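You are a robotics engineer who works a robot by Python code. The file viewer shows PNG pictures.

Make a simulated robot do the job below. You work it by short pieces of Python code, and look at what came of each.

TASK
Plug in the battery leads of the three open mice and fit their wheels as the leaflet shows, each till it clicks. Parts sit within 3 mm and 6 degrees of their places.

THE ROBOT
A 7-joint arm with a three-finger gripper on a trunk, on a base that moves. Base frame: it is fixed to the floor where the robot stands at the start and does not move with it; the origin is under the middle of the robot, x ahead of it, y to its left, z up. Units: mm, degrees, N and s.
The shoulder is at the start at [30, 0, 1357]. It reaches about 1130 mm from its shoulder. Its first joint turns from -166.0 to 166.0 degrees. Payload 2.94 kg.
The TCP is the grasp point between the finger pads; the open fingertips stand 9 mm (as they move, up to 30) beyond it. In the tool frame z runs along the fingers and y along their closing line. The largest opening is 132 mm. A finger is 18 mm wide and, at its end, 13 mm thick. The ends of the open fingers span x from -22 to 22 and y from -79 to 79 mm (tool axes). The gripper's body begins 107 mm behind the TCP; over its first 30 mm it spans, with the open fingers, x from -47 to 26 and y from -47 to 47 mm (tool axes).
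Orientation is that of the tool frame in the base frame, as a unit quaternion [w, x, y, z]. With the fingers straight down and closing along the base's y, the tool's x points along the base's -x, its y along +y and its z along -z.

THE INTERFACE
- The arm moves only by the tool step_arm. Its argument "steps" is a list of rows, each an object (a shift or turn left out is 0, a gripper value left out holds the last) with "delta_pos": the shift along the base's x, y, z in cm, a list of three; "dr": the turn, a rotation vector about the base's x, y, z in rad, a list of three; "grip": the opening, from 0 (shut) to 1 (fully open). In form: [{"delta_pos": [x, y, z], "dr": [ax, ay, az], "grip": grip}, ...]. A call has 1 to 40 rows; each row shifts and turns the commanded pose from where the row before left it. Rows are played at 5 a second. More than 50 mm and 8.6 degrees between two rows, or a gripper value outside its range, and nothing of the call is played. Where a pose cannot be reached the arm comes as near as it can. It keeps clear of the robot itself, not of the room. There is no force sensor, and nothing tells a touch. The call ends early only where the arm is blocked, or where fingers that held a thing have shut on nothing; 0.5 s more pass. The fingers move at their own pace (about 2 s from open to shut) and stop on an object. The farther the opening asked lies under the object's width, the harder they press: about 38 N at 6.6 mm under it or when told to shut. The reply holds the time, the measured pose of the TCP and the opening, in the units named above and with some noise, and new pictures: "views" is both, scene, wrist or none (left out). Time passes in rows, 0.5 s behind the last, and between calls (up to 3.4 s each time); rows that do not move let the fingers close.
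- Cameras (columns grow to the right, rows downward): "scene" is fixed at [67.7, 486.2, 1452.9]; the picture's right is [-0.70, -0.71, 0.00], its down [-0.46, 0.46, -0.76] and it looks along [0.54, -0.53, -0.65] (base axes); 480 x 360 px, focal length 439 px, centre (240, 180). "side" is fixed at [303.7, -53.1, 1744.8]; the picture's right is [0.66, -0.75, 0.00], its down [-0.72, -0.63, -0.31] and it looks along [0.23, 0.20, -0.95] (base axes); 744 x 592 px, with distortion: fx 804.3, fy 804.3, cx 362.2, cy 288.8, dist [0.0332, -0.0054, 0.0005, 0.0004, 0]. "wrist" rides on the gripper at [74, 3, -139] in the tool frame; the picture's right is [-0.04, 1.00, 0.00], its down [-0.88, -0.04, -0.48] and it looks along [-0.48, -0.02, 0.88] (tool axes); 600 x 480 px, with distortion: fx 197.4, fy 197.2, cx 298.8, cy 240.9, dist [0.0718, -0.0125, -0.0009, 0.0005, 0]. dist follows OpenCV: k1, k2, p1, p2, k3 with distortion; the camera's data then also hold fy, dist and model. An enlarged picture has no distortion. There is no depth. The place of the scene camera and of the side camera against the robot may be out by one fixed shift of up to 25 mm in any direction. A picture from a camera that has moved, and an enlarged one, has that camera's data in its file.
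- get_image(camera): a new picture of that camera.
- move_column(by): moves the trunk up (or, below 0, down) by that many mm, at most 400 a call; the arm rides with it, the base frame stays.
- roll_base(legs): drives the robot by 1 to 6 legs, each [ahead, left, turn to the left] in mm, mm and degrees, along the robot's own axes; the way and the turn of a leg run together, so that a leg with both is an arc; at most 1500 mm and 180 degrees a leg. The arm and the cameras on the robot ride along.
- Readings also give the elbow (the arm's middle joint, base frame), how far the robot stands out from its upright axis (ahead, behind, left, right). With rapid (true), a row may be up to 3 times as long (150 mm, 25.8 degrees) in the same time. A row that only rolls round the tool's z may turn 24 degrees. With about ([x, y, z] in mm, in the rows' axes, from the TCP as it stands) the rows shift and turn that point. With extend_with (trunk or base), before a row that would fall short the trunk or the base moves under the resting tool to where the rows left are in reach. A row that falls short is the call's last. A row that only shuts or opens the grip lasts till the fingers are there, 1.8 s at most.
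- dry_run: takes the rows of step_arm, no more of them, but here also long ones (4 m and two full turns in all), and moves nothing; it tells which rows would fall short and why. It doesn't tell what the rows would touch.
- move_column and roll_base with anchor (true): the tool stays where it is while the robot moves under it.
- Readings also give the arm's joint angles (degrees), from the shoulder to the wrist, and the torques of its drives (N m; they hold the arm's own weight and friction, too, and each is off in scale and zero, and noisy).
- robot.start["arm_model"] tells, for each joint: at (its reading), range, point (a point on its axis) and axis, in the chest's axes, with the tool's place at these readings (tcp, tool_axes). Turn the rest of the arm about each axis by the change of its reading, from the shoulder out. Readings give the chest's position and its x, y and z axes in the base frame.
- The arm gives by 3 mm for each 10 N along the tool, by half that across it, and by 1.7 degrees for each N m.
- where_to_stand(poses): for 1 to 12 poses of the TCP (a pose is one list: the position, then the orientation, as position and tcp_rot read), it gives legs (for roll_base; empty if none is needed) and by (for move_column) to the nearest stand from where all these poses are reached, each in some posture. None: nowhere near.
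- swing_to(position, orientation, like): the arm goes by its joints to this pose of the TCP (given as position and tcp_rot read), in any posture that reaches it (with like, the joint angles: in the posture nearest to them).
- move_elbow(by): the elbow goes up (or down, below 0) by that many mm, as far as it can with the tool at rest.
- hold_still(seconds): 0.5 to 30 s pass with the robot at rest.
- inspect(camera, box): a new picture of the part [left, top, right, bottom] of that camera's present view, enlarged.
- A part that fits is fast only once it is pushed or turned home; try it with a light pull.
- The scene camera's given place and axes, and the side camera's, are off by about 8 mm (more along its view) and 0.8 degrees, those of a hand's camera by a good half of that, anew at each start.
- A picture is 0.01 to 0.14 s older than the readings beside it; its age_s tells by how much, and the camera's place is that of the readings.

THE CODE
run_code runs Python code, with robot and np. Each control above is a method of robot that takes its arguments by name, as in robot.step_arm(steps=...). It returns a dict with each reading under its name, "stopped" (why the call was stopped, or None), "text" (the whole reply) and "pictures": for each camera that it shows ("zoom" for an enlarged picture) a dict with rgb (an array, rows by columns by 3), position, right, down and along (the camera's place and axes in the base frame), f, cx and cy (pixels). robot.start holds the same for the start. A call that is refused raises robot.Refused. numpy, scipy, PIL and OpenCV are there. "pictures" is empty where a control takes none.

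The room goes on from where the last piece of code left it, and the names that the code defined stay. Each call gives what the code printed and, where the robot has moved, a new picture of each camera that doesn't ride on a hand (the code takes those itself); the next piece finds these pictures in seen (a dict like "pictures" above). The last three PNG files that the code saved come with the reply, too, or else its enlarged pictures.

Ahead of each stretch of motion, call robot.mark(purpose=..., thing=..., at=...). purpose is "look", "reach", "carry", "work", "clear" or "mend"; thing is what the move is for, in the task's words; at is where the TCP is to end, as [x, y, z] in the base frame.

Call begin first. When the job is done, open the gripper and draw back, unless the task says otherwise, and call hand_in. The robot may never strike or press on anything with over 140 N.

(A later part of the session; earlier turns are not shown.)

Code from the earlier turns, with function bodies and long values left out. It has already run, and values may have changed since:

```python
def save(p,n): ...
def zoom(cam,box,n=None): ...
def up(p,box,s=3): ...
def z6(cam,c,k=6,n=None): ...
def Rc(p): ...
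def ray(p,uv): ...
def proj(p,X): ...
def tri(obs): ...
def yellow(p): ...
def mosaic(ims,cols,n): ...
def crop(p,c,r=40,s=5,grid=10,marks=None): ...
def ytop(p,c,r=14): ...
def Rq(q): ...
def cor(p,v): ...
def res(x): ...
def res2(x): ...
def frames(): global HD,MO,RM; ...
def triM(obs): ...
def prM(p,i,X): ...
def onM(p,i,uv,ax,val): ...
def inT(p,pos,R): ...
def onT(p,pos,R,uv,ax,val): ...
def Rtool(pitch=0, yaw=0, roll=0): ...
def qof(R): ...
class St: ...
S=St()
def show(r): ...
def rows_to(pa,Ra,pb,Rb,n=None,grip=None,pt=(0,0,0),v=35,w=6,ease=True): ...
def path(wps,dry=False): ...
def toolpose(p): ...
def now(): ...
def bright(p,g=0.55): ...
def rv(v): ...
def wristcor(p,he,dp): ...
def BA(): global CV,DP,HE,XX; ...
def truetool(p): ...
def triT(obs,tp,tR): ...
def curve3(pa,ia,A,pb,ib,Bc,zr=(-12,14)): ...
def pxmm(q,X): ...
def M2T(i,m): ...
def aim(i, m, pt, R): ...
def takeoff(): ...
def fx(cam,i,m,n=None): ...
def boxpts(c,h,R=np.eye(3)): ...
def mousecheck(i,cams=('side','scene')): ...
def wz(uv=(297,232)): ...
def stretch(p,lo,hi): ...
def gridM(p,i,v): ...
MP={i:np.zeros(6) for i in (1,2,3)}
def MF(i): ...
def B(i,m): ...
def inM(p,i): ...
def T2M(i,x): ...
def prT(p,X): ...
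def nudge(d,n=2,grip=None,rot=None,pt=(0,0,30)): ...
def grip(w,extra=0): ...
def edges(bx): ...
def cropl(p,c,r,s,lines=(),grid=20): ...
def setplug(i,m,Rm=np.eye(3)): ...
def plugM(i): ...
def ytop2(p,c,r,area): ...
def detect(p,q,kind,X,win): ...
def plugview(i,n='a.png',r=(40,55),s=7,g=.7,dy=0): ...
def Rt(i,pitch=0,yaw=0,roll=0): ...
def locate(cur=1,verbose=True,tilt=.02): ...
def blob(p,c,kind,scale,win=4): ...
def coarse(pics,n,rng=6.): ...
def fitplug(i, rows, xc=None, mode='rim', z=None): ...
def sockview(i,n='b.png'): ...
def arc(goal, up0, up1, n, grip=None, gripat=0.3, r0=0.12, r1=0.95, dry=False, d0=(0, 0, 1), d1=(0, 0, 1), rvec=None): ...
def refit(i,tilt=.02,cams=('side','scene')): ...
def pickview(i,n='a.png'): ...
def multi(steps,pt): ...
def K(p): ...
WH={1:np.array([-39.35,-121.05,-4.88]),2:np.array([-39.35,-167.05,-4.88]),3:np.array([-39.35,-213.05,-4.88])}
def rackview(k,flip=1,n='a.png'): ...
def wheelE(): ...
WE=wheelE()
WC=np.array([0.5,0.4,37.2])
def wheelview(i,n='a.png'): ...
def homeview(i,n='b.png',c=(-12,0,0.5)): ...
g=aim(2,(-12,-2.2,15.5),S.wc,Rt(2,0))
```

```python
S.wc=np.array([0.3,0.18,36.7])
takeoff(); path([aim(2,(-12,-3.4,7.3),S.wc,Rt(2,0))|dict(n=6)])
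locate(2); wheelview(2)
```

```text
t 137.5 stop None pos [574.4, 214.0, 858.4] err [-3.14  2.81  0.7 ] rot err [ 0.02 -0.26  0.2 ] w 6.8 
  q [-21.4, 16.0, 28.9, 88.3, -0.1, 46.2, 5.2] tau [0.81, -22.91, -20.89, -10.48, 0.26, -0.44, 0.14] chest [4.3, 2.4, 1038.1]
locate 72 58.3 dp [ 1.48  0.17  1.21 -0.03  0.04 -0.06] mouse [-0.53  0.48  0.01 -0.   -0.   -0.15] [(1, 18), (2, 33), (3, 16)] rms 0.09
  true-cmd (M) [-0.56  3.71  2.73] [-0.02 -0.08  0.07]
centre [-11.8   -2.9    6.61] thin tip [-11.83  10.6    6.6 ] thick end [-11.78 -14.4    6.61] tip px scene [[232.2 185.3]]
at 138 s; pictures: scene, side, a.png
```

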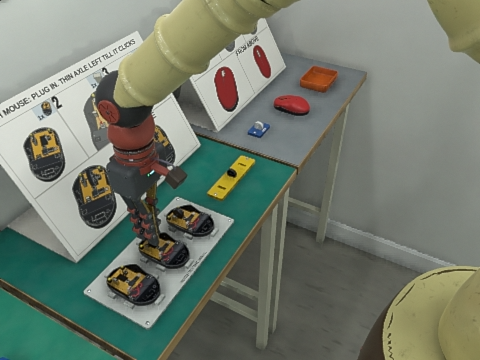

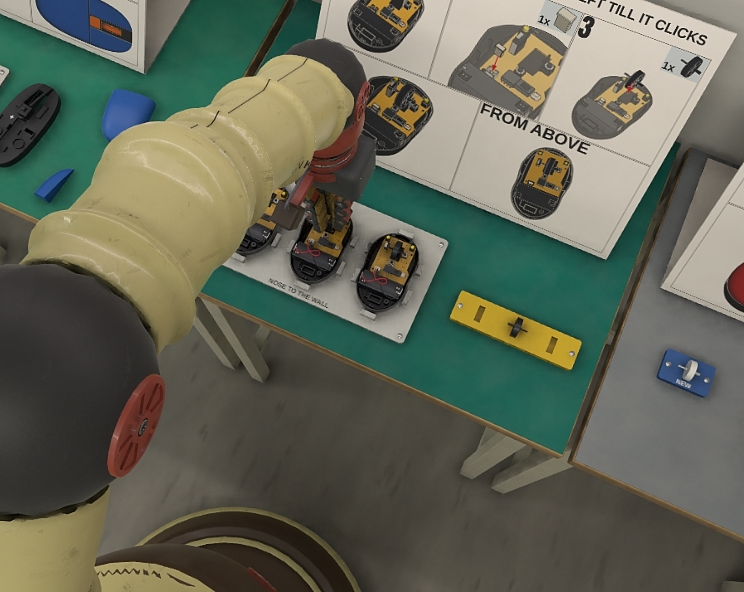

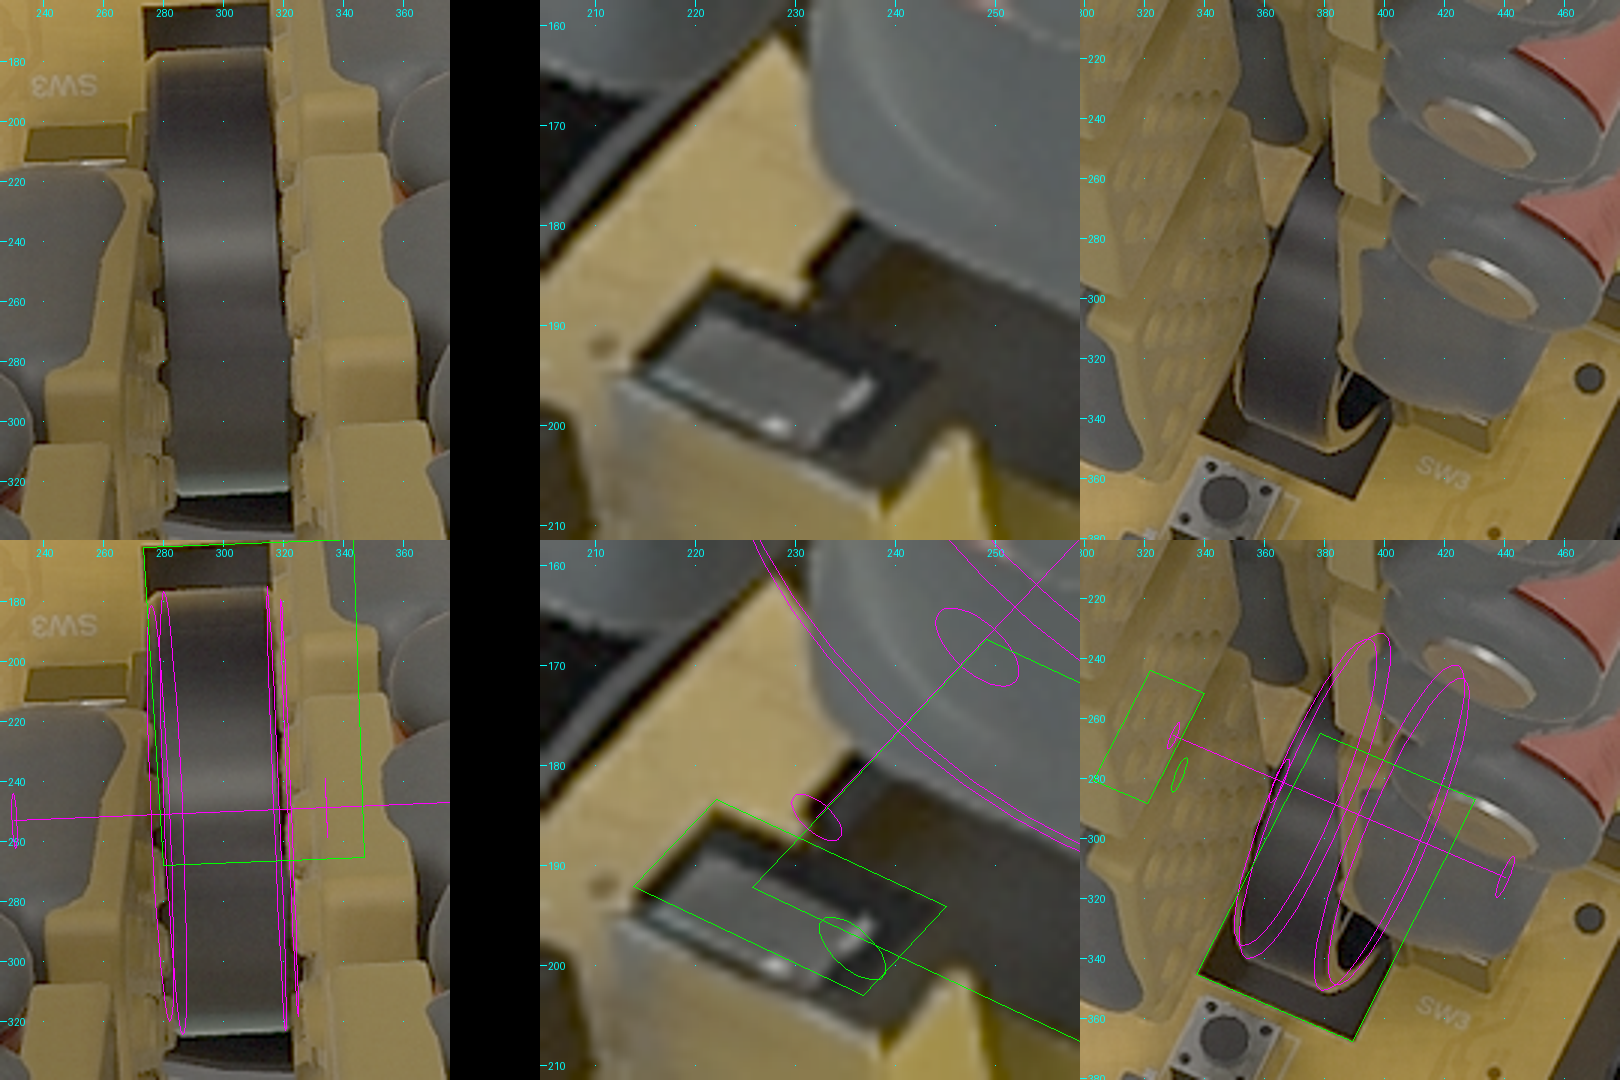

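```python
takeoff(); path([aim(2,(-11.95,-3.55,6.3),S.wc,Rt(2,0))|dict(n=2,ease=False),aim(2,(-12,-3.58,5.2),S.wc,Rt(2,0))|dict(n=2,ease=False)])
locate(2); wheelview(2)
```

```text
t 138.4 stop None pos [574.3, 213.4, 858.4] err [-3.35  2.89  2.1 ] rot err [-0.07 -0.32 -0.24] w 6.8 
  q [-21.4, 16.0, 28.9, 88.3, -0.1, 46.2, 5.7] tau [1.59, -22.16, -21.17, -10.71, 0.29, -0.32, 0.23] chest [4.2, 2.4, 1038.1]
locate 73 58.3 dp [ 0.35 -0.23  0.63 -0.05  0.03 -0.03] mouse [-0.53  0.48  0.01 -0.   -0.   -0.15] [(1, 19), (2, 33), (3, 16)] rms 0.1
  true-cmd (M) [-0.66  4.1   3.44] [-0.07 -0.23 -0.31]
centre [-12.08  -3.19   5.92] thin tip [-11.99  10.31   5.9 ] thick end [-12.16 -14.69   5.93] tip px scene [[233.5 186.3]]
at 138 s; pictures: scene, side, a.png
```

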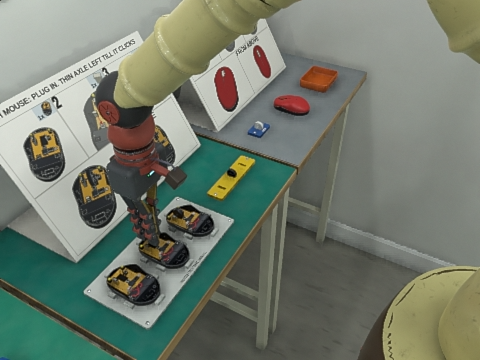

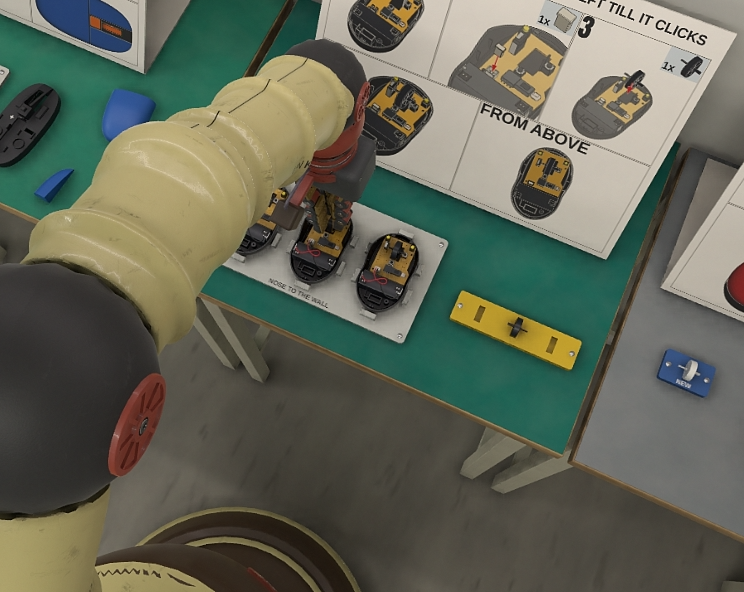

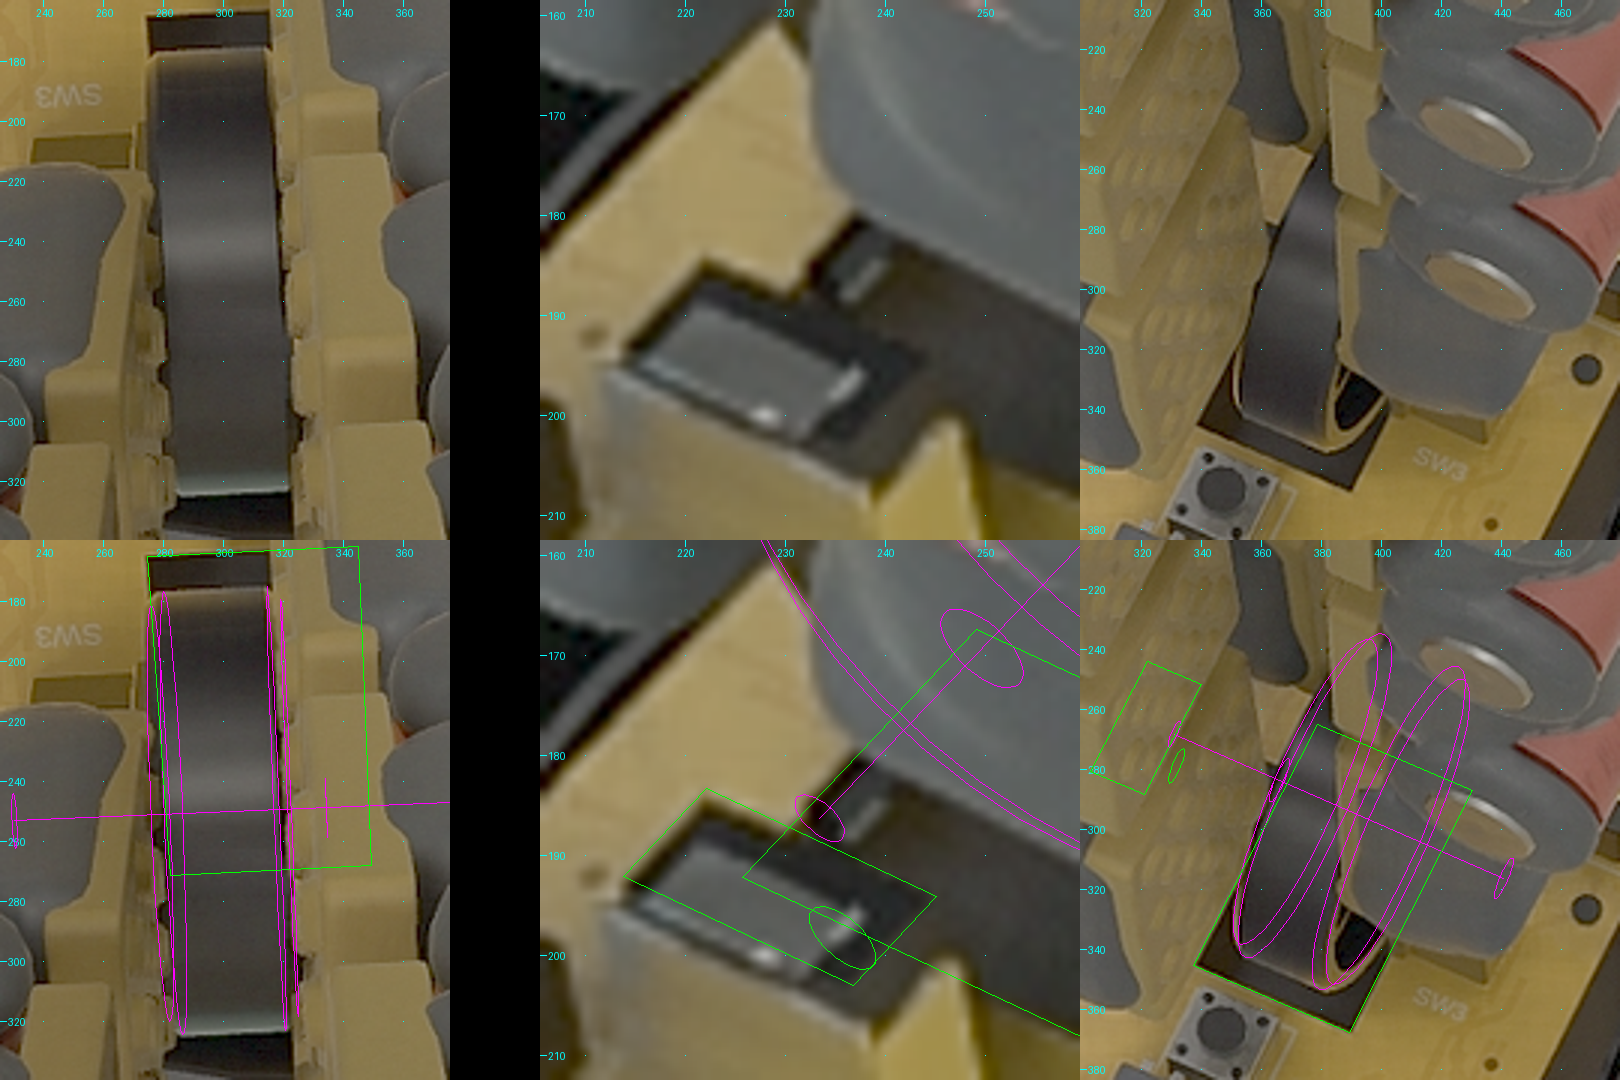

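```python
multi([((0.05,-.65,0),(0,0,.15),1,None),((0,-.05,0),(0,0,0),1,None),((0,0,-1.2),(0,0,0),2,None)],S.wc)
locate(2); wheelview(2)
```

```text
t 139.4 stop None pos [575.0, 212.9, 855.9] err [-2.89  3.05  0.8 ] rot err [-0.07 -0.32 -0.39] w 6.8 
  q [-21.3, 16.2, 29.0, 88.3, -0.1, 46.0, 5.6] tau [1.8, -23.03, -20.92, -10.43, 0.39, -0.43, 0.06] chest [4.2, 2.4, 1038.1]
locate 74 49.2 dp [ 1.29  0.12  1.09  0.04  0.06 -0.05] mouse [-0.51 -0.14  0.   -0.    0.   -0.97] [(1, 18), (2, 31), (3, 16)] rms 0.1
  true-cmd (M) [-0.33  3.63  2.85] [-0.09 -0.19 -0.45]
centre [-11.67  -3.3    4.13] thin tip [-11.78  10.2    4.12] thick end [-11.58 -14.8    4.15] tip px scene [[229.7 193.2]]
at 139 s; pictures: scene, side, a.png
```

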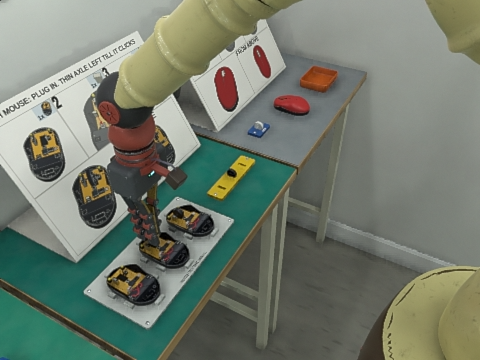

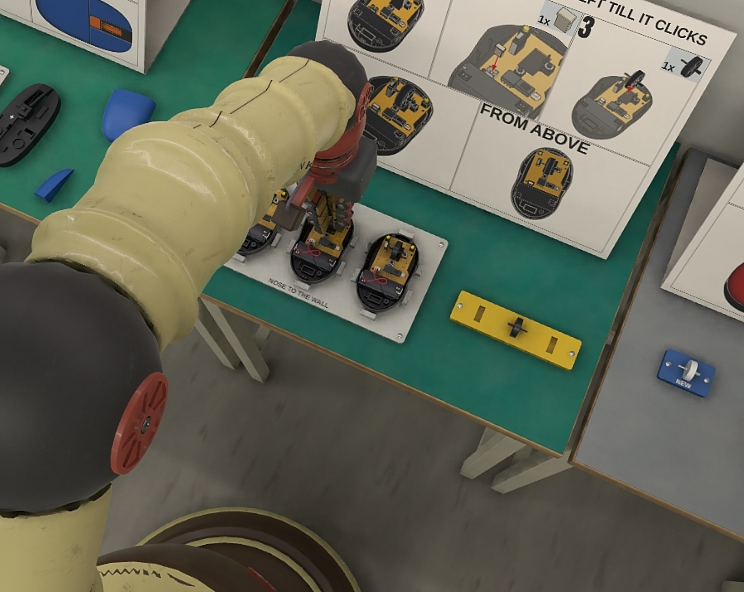

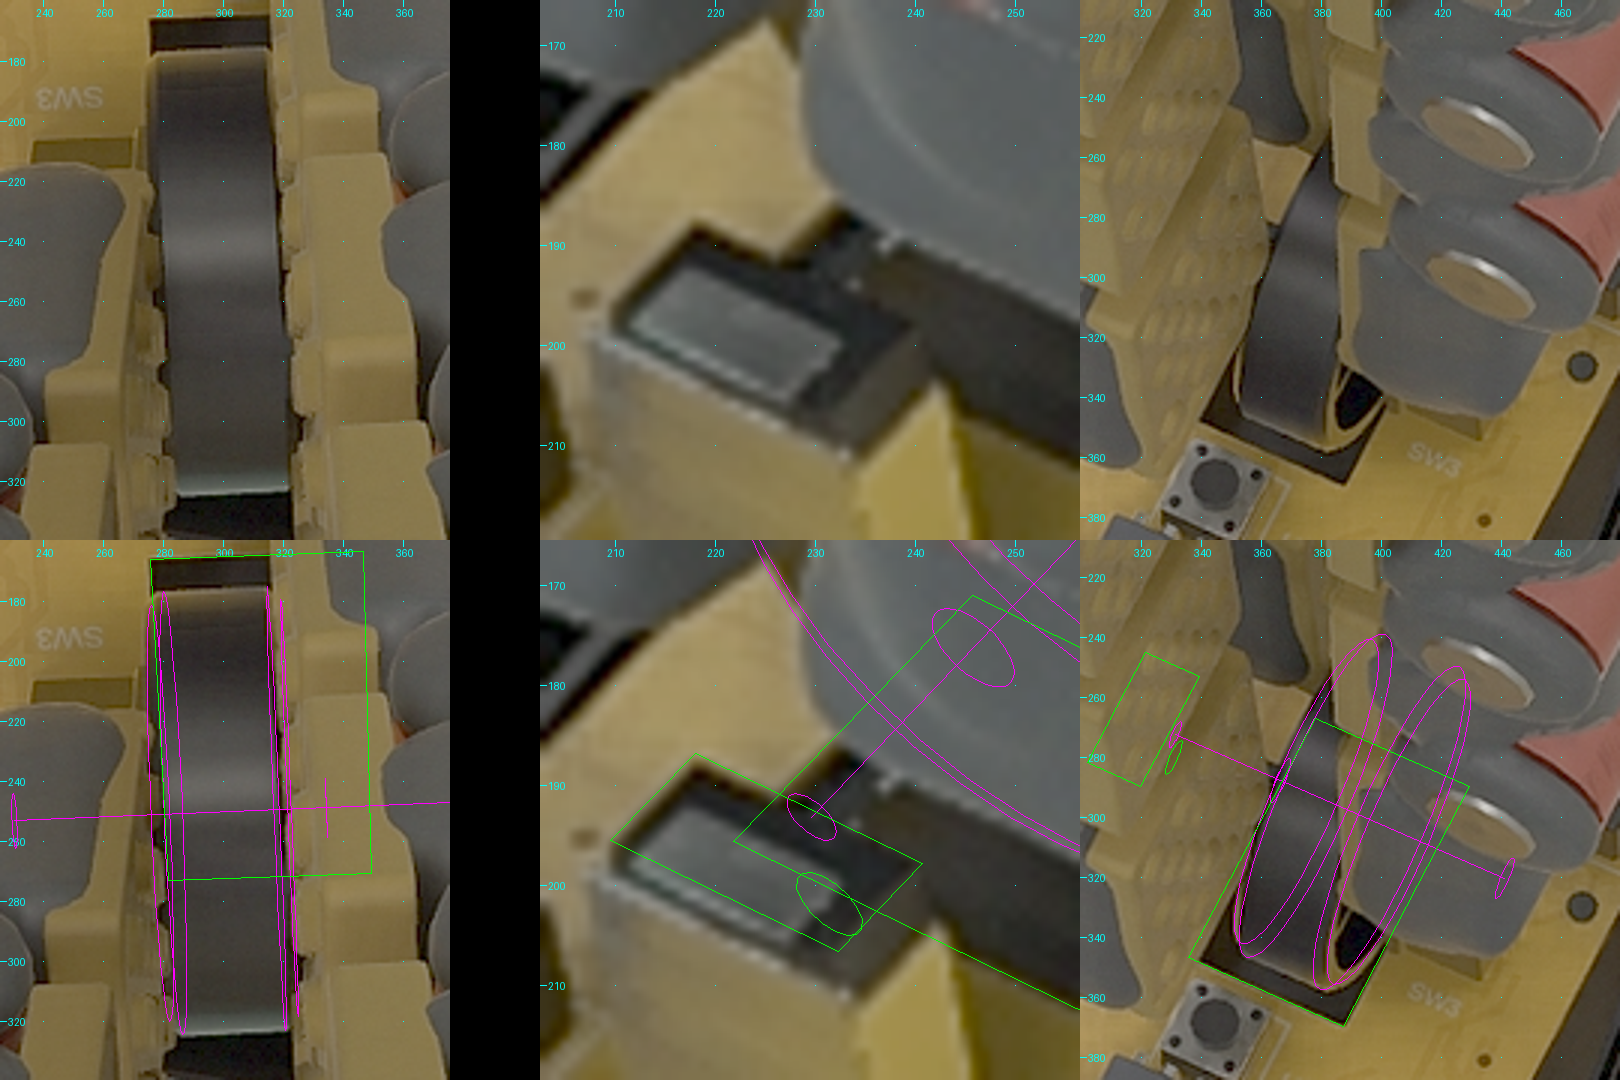

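```python
takeoff(); path([aim(2,(-11.95,-3.28,0.3),S.wc,Rt(2,0,.3))|dict(n=4)])
locate(2); wheelview(2)
```

```text
t 140.6 stop None pos [575.6, 212.9, 853.2] err [-2.12  3.13  1.94] rot err [-0.11 -0.45 -0.24] w 6.8 
  q [-21.3, 16.3, 29.2, 88.4, -0.2, 45.6, 5.7] tau [1.37, -22.73, -20.33, -10.24, 0.38, -0.46, 0.16] chest [4.3, 2.4, 1038.1]
locate 75 57.3 dp [ 1.89  1.3   1.38  0.01 -0.   -0.06] mouse [-0.78 -0.11  0.   -0.    0.   -1.08] [(1, 19), (2, 31), (3, 16)] rms 0.13
  true-cmd (M) [-0.71  4.11  2.97] [-0.16 -0.34 -0.3 ]
centre [-12.01  -2.8    0.41] thin tip [-12.14  10.7    0.4 ] thick end [-11.9  -14.3    0.43] tip px scene [[231.9 202.9]]
at 141 s; pictures: scene, side, a.png
```

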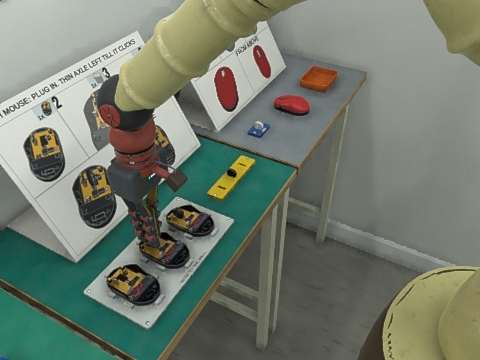

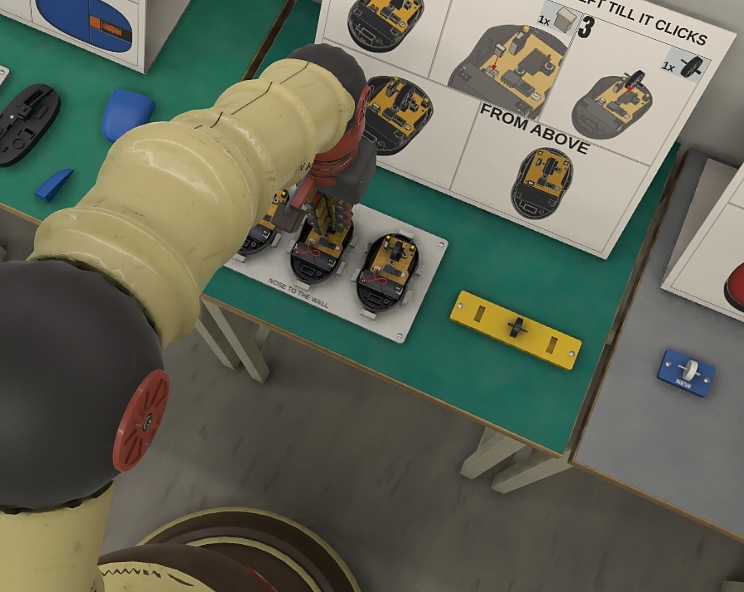

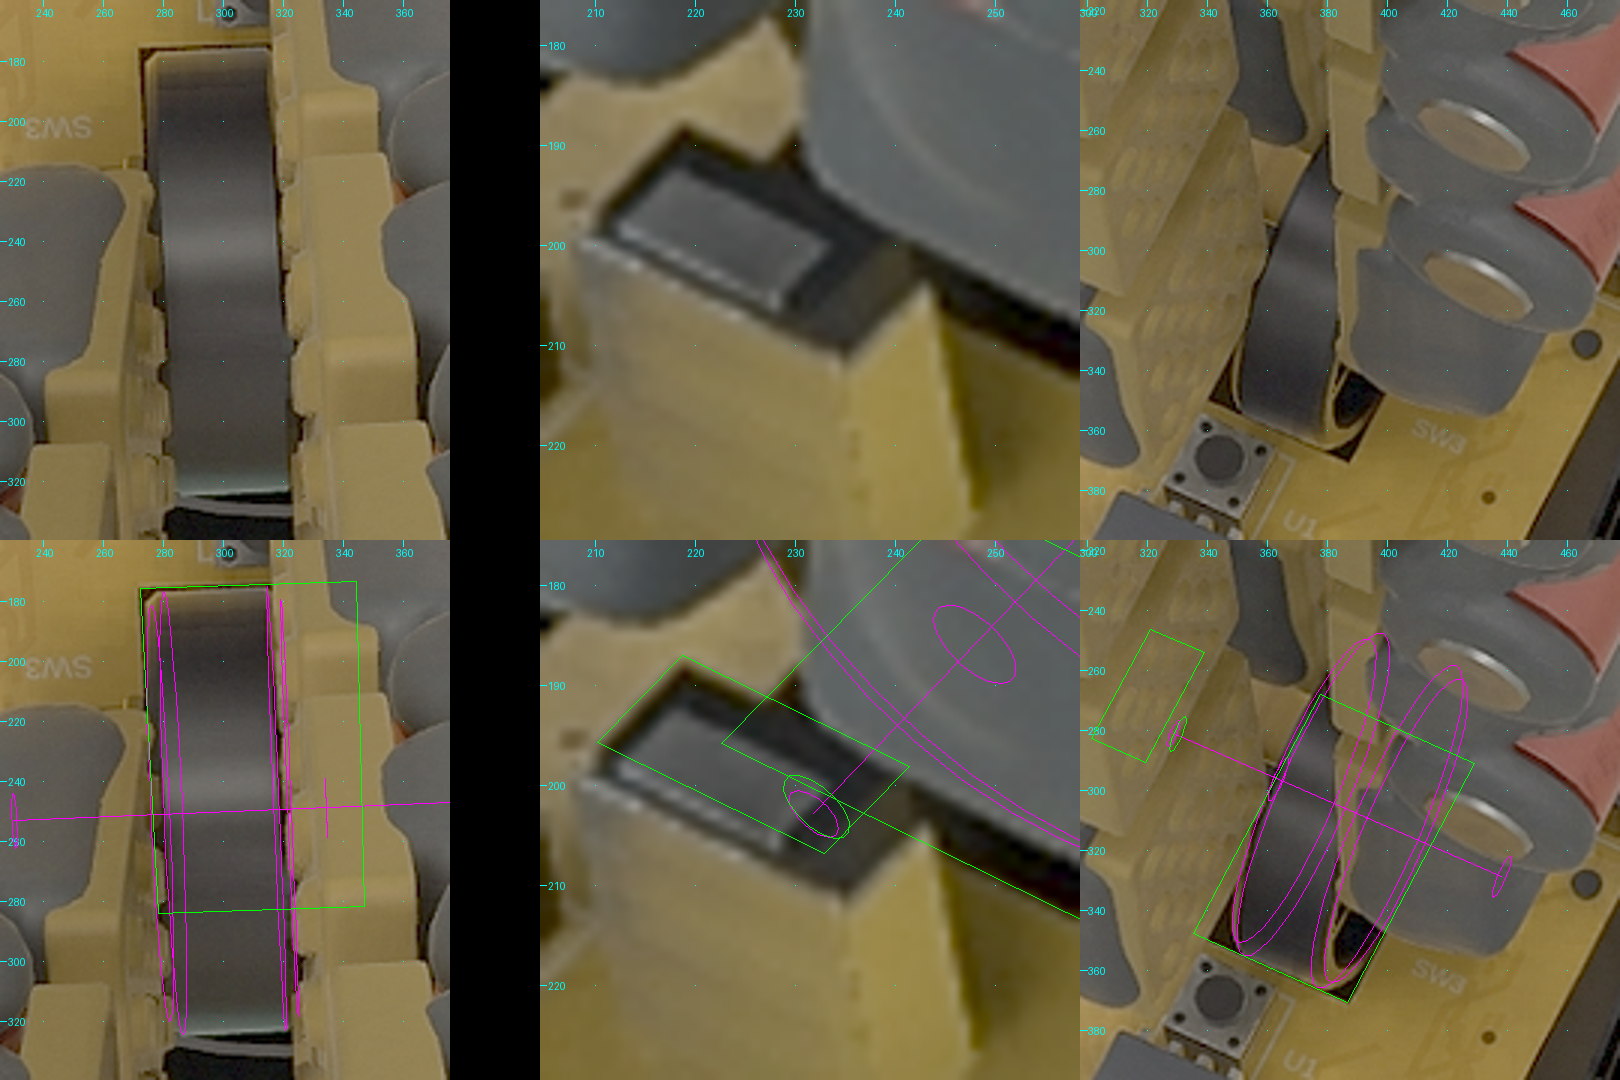

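```python
robot.mark(purpose='work',thing='wheel of the middle mouse: press home to the left',at=(S.pos+RM@[0,6.8,0]).tolist())
multi([((0.05,3.0,0),(0,0,1.8),4,None),((0.05,3.8,0),(0,0,1.5),5,None)],S.wc)
MP[2]=np.array([-.6,2.0,0,0,0,3.]); refit(2,tilt=.5); locate(2,tilt=1); wheelview(2)
```

```text
t 142.5 stop None pos [573.3, 219.7, 853.6] err [-2.63  3.35  2.34] rot err [-0.28 -0.02 -0.07] w 6.8 
  q [-21.9, 16.8, 28.9, 87.8, -0.3, 46.4, 2.9] tau [0.07, -22.28, -21.0, -10.53, 0.58, -0.19, 0.16] chest [4.3, 2.3, 1038.1]
mouse 2 [-0.05  2.65  1.19 -0.28  0.17  2.63] 4 0.07
locate 76 43.1 dp [ 1.91  0.03  0.91  0.14 -0.02 -0.2 ] mouse [-0.1   2.66  1.17 -0.38  0.12  2.64] [(1, 19), (2, 6), (3, 17)] rms 0.11
  true-cmd (M) [0.   2.71 3.69] [-0.27  0.07 -0.3 ]
centre [-12.08  -2.18   0.03] thin tip [-12.11  11.32   0.07] thick end [-12.05 -13.68  -0.01] tip px scene [[232.8 201. ]]
at 142 s; pictures: scene, side, a.png
```

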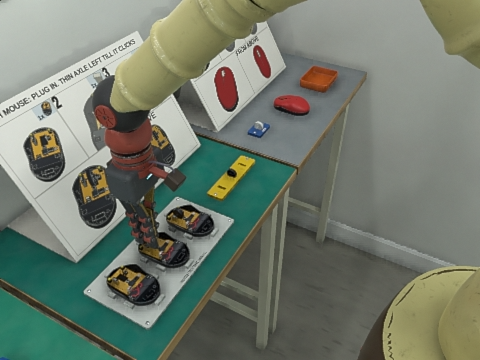

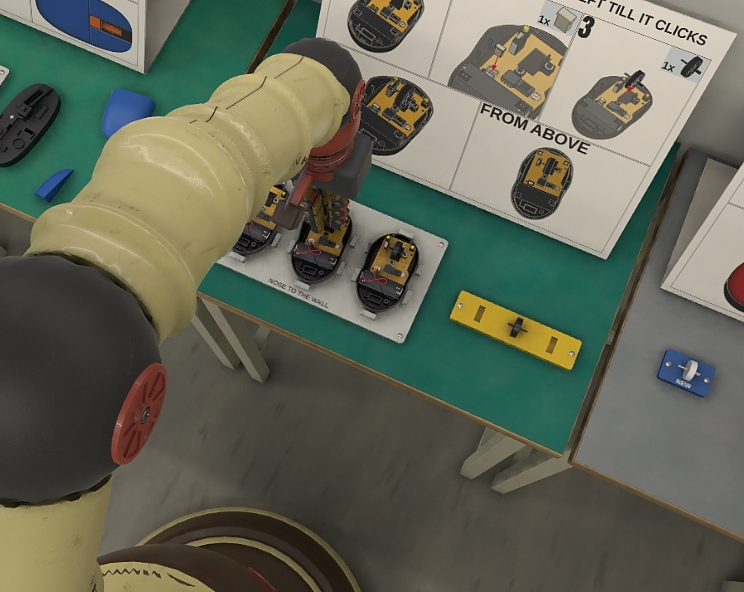

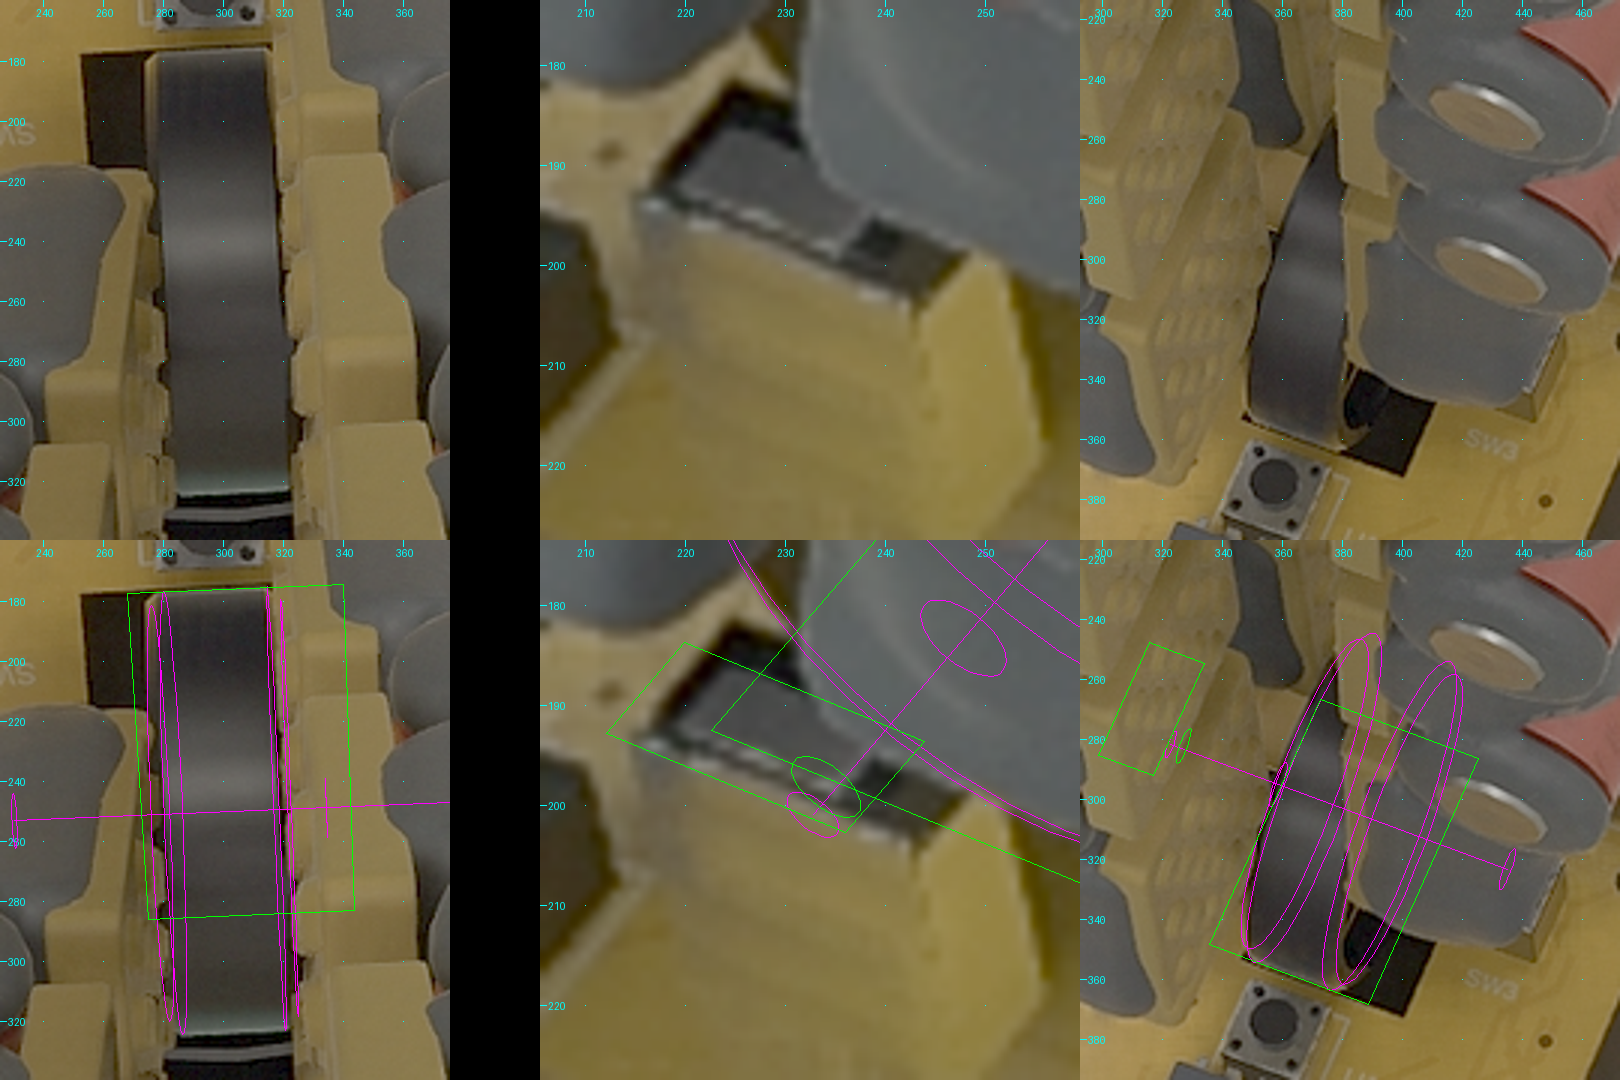

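```python
MP[2]=np.array([-.4,0.2,0,0,0,2.6]); refit(2,tilt=.5); locate(2,tilt=1); wheelview(2)
```

```text
mouse 2 [-0.01  0.06  0.81 -1.68 -0.05  2.96] 18 0.1
locate 77 51.9 dp [ 1.94  0.06  0.9   0.11  0.02 -0.2 ] mouse [-0.02  0.05  0.82 -1.6   0.1   2.94] [(1, 18), (2, 25), (3, 17)] rms 0.11
  true-cmd (M) [0.02 2.72 3.68] [-0.28  0.12 -0.3 ]
centre [-12.02   0.1    0.39] thin tip [-11.98  13.6    0.72] thick end [-12.05 -11.39   0.11] tip px scene [[226.8 207. ]]
at 142 s; pictures: a.png
```

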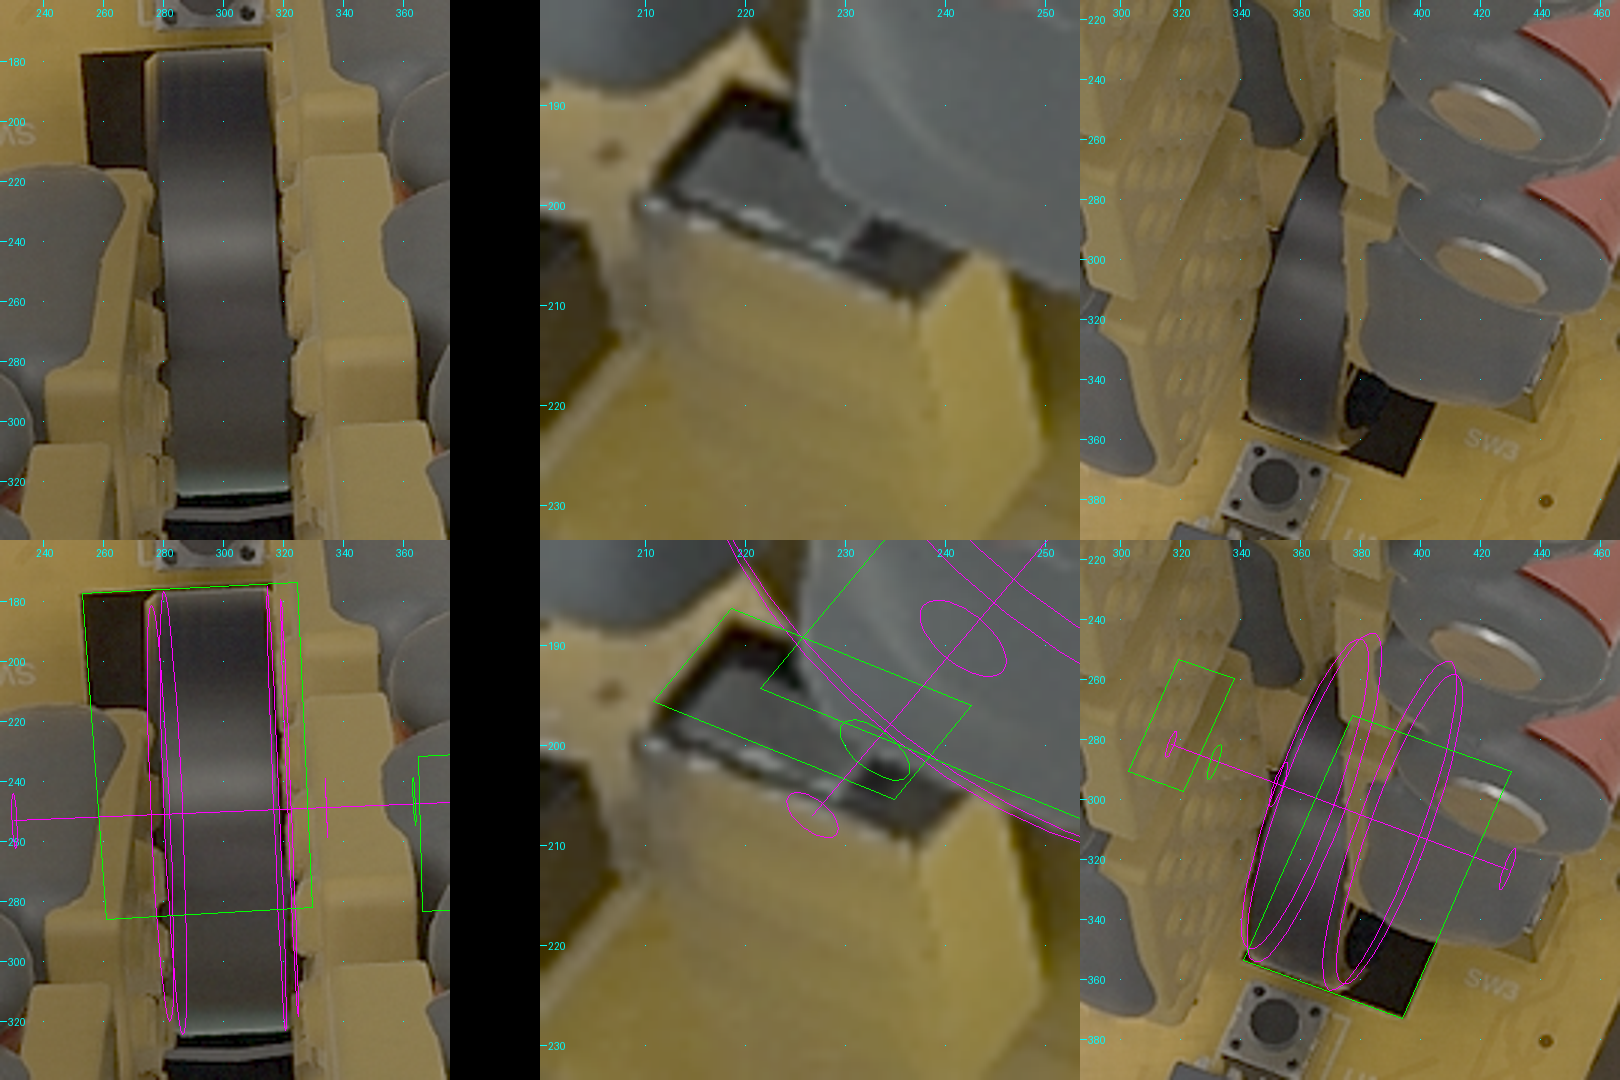

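```python
robot.mark(purpose='work',thing='wheel of the middle mouse: press home and light pull',at=(S.pos+RM@[0,-4.9,-.6]).tolist())
multi([((0,0.8,-.5),(0,0,0),2,None),((0,-2.7,-.1),(0,0,-.5),3,None),((-.1,-3.0,0),(0,0,-2.2),4,None)],S.wc)
MP[2]=np.array([-.1,-.7,0,0,0,0.]); refit(2,tilt=.5); locate(2,tilt=1); wheelview(2)
```

```text
t 144.5 stop None pos [574.5, 215.5, 852.9] err [-2.7   3.9   2.24] rot err [-0.18  0.   -0.05] w 6.8 
  q [-21.5, 16.8, 29.0, 87.9, 0.0, 46.4, 4.9] tau [1.28, -21.4, -19.72, -9.86, 0.2, -0.7, 0.15] chest [3.9, 2.4, 1038.1]
mouse 2 [-0.86 -0.78  0.04 -0.16  0.05  0.21] 17 0.1
locate 78 54.3 dp [ 1.89  0.27  0.74 -0.07 -0.01 -0.03] mouse [-0.86 -0.78  0.03 -0.13  0.09  0.17] [(1, 18), (2, 26), (3, 16)] rms 0.1
  true-cmd (M) [-0.8   4.01  3.57] [-0.15  0.34 -0.07]
centre [-12.18  -1.     0.43] thin tip [-12.21  12.5    0.45] thick end [-12.15 -12.5    0.42] tip px scene [[229.2 207.2]]
at 144 s; pictures: scene, side, a.png
```

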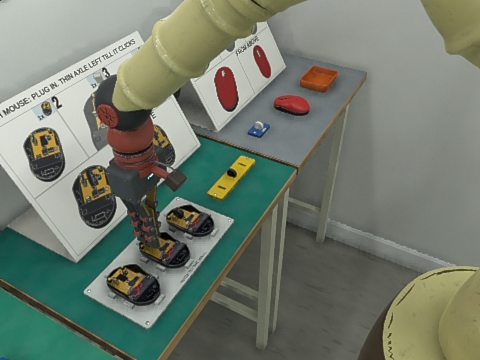

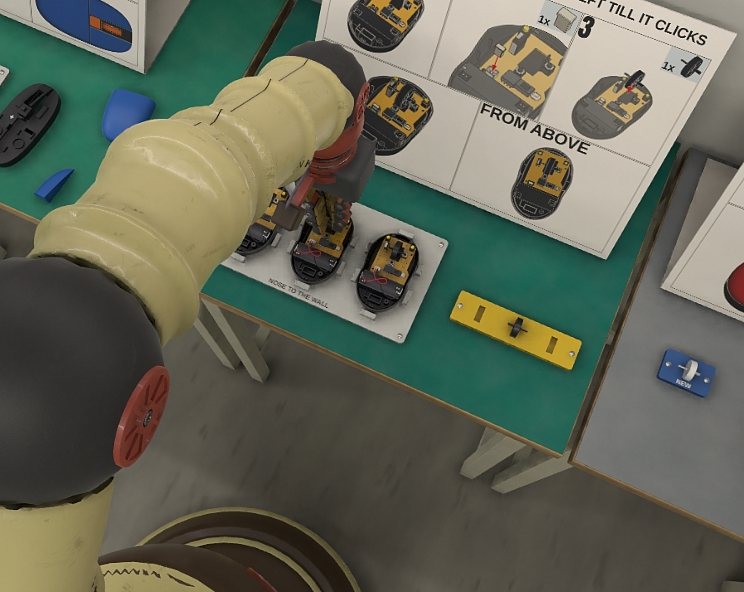

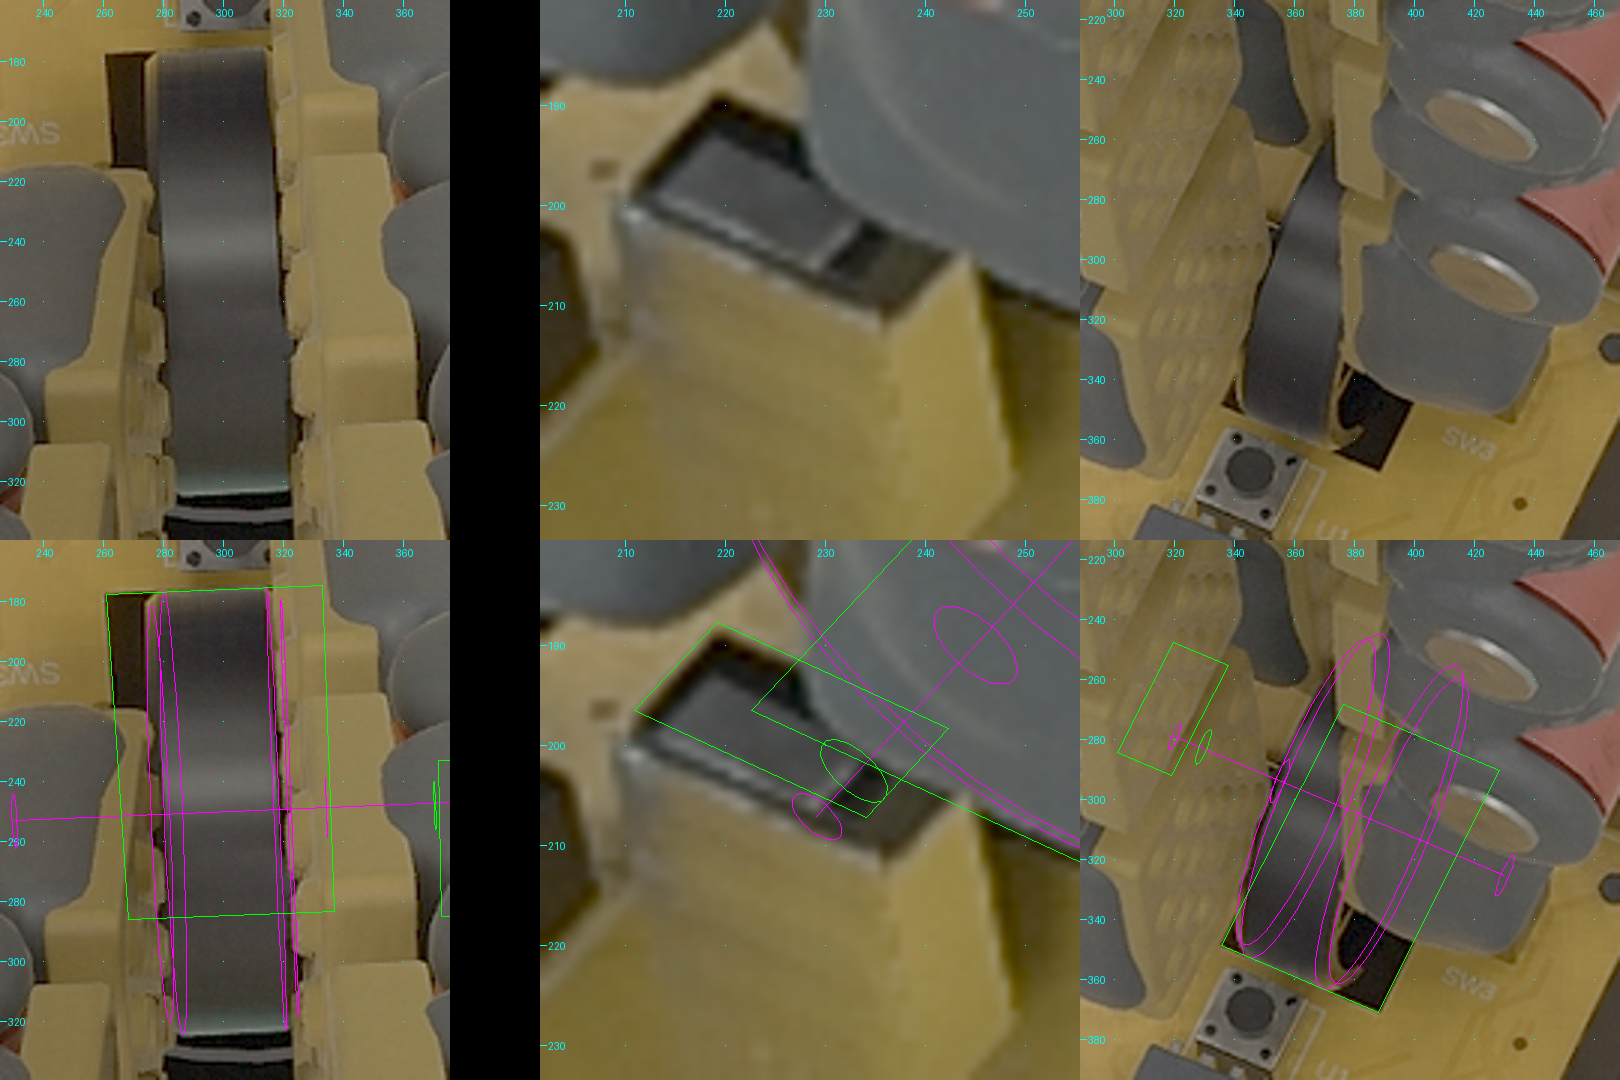

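```python
for e in S.log[-22:]:
    p=RM.T@(np.array(e['position'])-MO[3])
    print(e['t'],p.round(1),e['width'],e['joint torques'])
r=robot.get_image(camera='wrist'); print(list(r.keys())); print(r['text'])
```

```text
103.7 [-36.7  12.8  29.6] 6.4 [1.65, -26.89, -21.23, -10.0, 0.44, 0.54, 0.13]
105.3 [-36.2  11.   28.9] 9.6 [1.98, -26.97, -21.25, -9.6, 0.42, 0.49, 0.06]
109.0 [ -40.4 -121.4   34.6] 16.9 [1.86, -22.3, -20.52, -10.18, 0.28, -0.42, 0.12]
111.3 [ -42.2 -121.3   30.5] 6.8 [1.45, -21.89, -20.33, -10.11, 0.41, -0.41, 0.13]
114.5 [-15.6   0.8  52.1] 6.8 [2.03, -22.53, -20.22, -10.32, 0.39, -0.47, 0.05]
116.1 [-13.9  -2.4  43.2] 6.8 [1.32, -22.41, -20.98, -10.8, 0.29, -0.39, 0.17]
117.3 [-14.1  -2.7  36.7] 6.8 [1.04, -22.76, -20.64, -10.38, 0.31, -0.43, 0.12]
118.8 [-13.5  -3.   36.6] 6.8 [0.23, -20.42, -19.77, -9.71, 0.84, -0.15, 0.08]
119.8 [-13.4   0.2  37.2] 6.8 [0.09, -22.28, -20.78, -10.84, 0.66, -0.43, 0.23]
121.0 [-14.    1.1  35.9] 6.8 [-0.81, -21.48, -20.2, -9.47, 1.37, -0.13, 0.22]
121.7 [-14.1   1.6  36.3] 6.8 [-3.37, -21.47, -18.92, -8.79, 2.23, 0.11, 0.21]
123.4 [-13.6  -1.6  36.5] 6.8 [2.58, -21.57, -19.42, -9.07, 0.02, -0.26, 0.11]
124.7 [-15.   -0.6  35.6] 17.0 [1.19, -21.74, -20.18, -10.24, 0.45, -0.47, 0.18]
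129.2 [ -41.1 -214.2   35.1] 17.0 [1.5, -23.53, -21.25, -10.6, 0.36, -0.36, 0.1]
131.7 [ -39.2 -212.7   30.4] 6.8 [1.36, -24.03, -21.4, -10.66, 0.33, -0.36, 0.13]
136.2 [-13.   87.4  51.8] 6.8 [1.32, -22.92, -20.56, -10.27, 0.36, -0.42, 0.14]
137.5 [-13.7  85.2  41.3] 6.8 [0.81, -22.91, -20.89, -10.48, 0.26, -0.44, 0.14]
138.4 [-14.   84.6  41.3] 6.8 [1.59, -22.16, -21.17, -10.71, 0.29, -0.32, 0.23]
139.4 [-13.5  84.   38.8] 6.8 [1.8, -23.03, -20.92, -10.43, 0.39, -0.43, 0.06]
140.6 [-12.9  83.8  36.1] 6.8 [1.37, -22.73, -20.33, -10.24, 0.38, -0.46, 0.16]
142.5 [-13.2  91.   36.5] 6.8 [0.07, -22.28, -21.0, -10.53, 0.58, -0.19, 0.16]
144.5 [-13.2  86.6  35.8] 6.8 [1.28, -21.4, -19.72, -9.86, 0.2, -0.7, 0.15]
['stopped', 'text', 'taken', 'pictures']
taken
at 144 s; pictures: none, as the robot has not moved
```

```python
robot.mark(purpose='work',thing='wheel of the middle mouse: draw clear and press home again',at=(S.pos+RM@[0,7.5,0]).tolist())
multi([((0.1,-2.1,0),(0,0,0),2,None),((0,0,0),(0,0,0),1,None),((0,4.0,0),(0,0,1.0),4,None),((0,3.4,0),(0,0,1.7),3,None),((0,2.2,0),(0,0,0),3,None)],S.wc)
MP[2]=np.array([-.2,0.1,0,0,0,3.]); refit(2,tilt=1); locate(2,tilt=1.5); wheelview(2)
```

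```text
t 147.2 stop None pos [573.8, 219.8, 853.5] err [-1.4   0.95  2.84] rot err [-0.7  -0.32 -0.07] w 6.8 
  q [-22.4, 16.7, 29.0, 87.9, -1.1, 46.3, 3.9] tau [-3.97, -20.86, -19.94, -10.18, 2.37, -0.68, 0.16] chest [4.7, 1.0, 1038.9]
mouse 2 [-0.61  0.01  0.95 -2.06  0.11  3.46] 18 0.11
locate 79 53.8 dp [ 1.5  -0.47  0.68 -0.01  0.12 -0.07] mouse [-0.62  0.01  0.95 -2.04  0.15  3.43] [(1, 18), (2, 28), (3, 16)] rms 0.1
  true-cmd (M) [-0.59  0.48  4.33] [-0.76  0.03 -0.17]
centre [-12.     0.12   0.35] thin tip [-11.88  13.62   0.67] thick end [-12.11 -11.37   0.07] tip px scene [[227.8 208.5]]
at 147 s; pictures: scene, side, a.png
```

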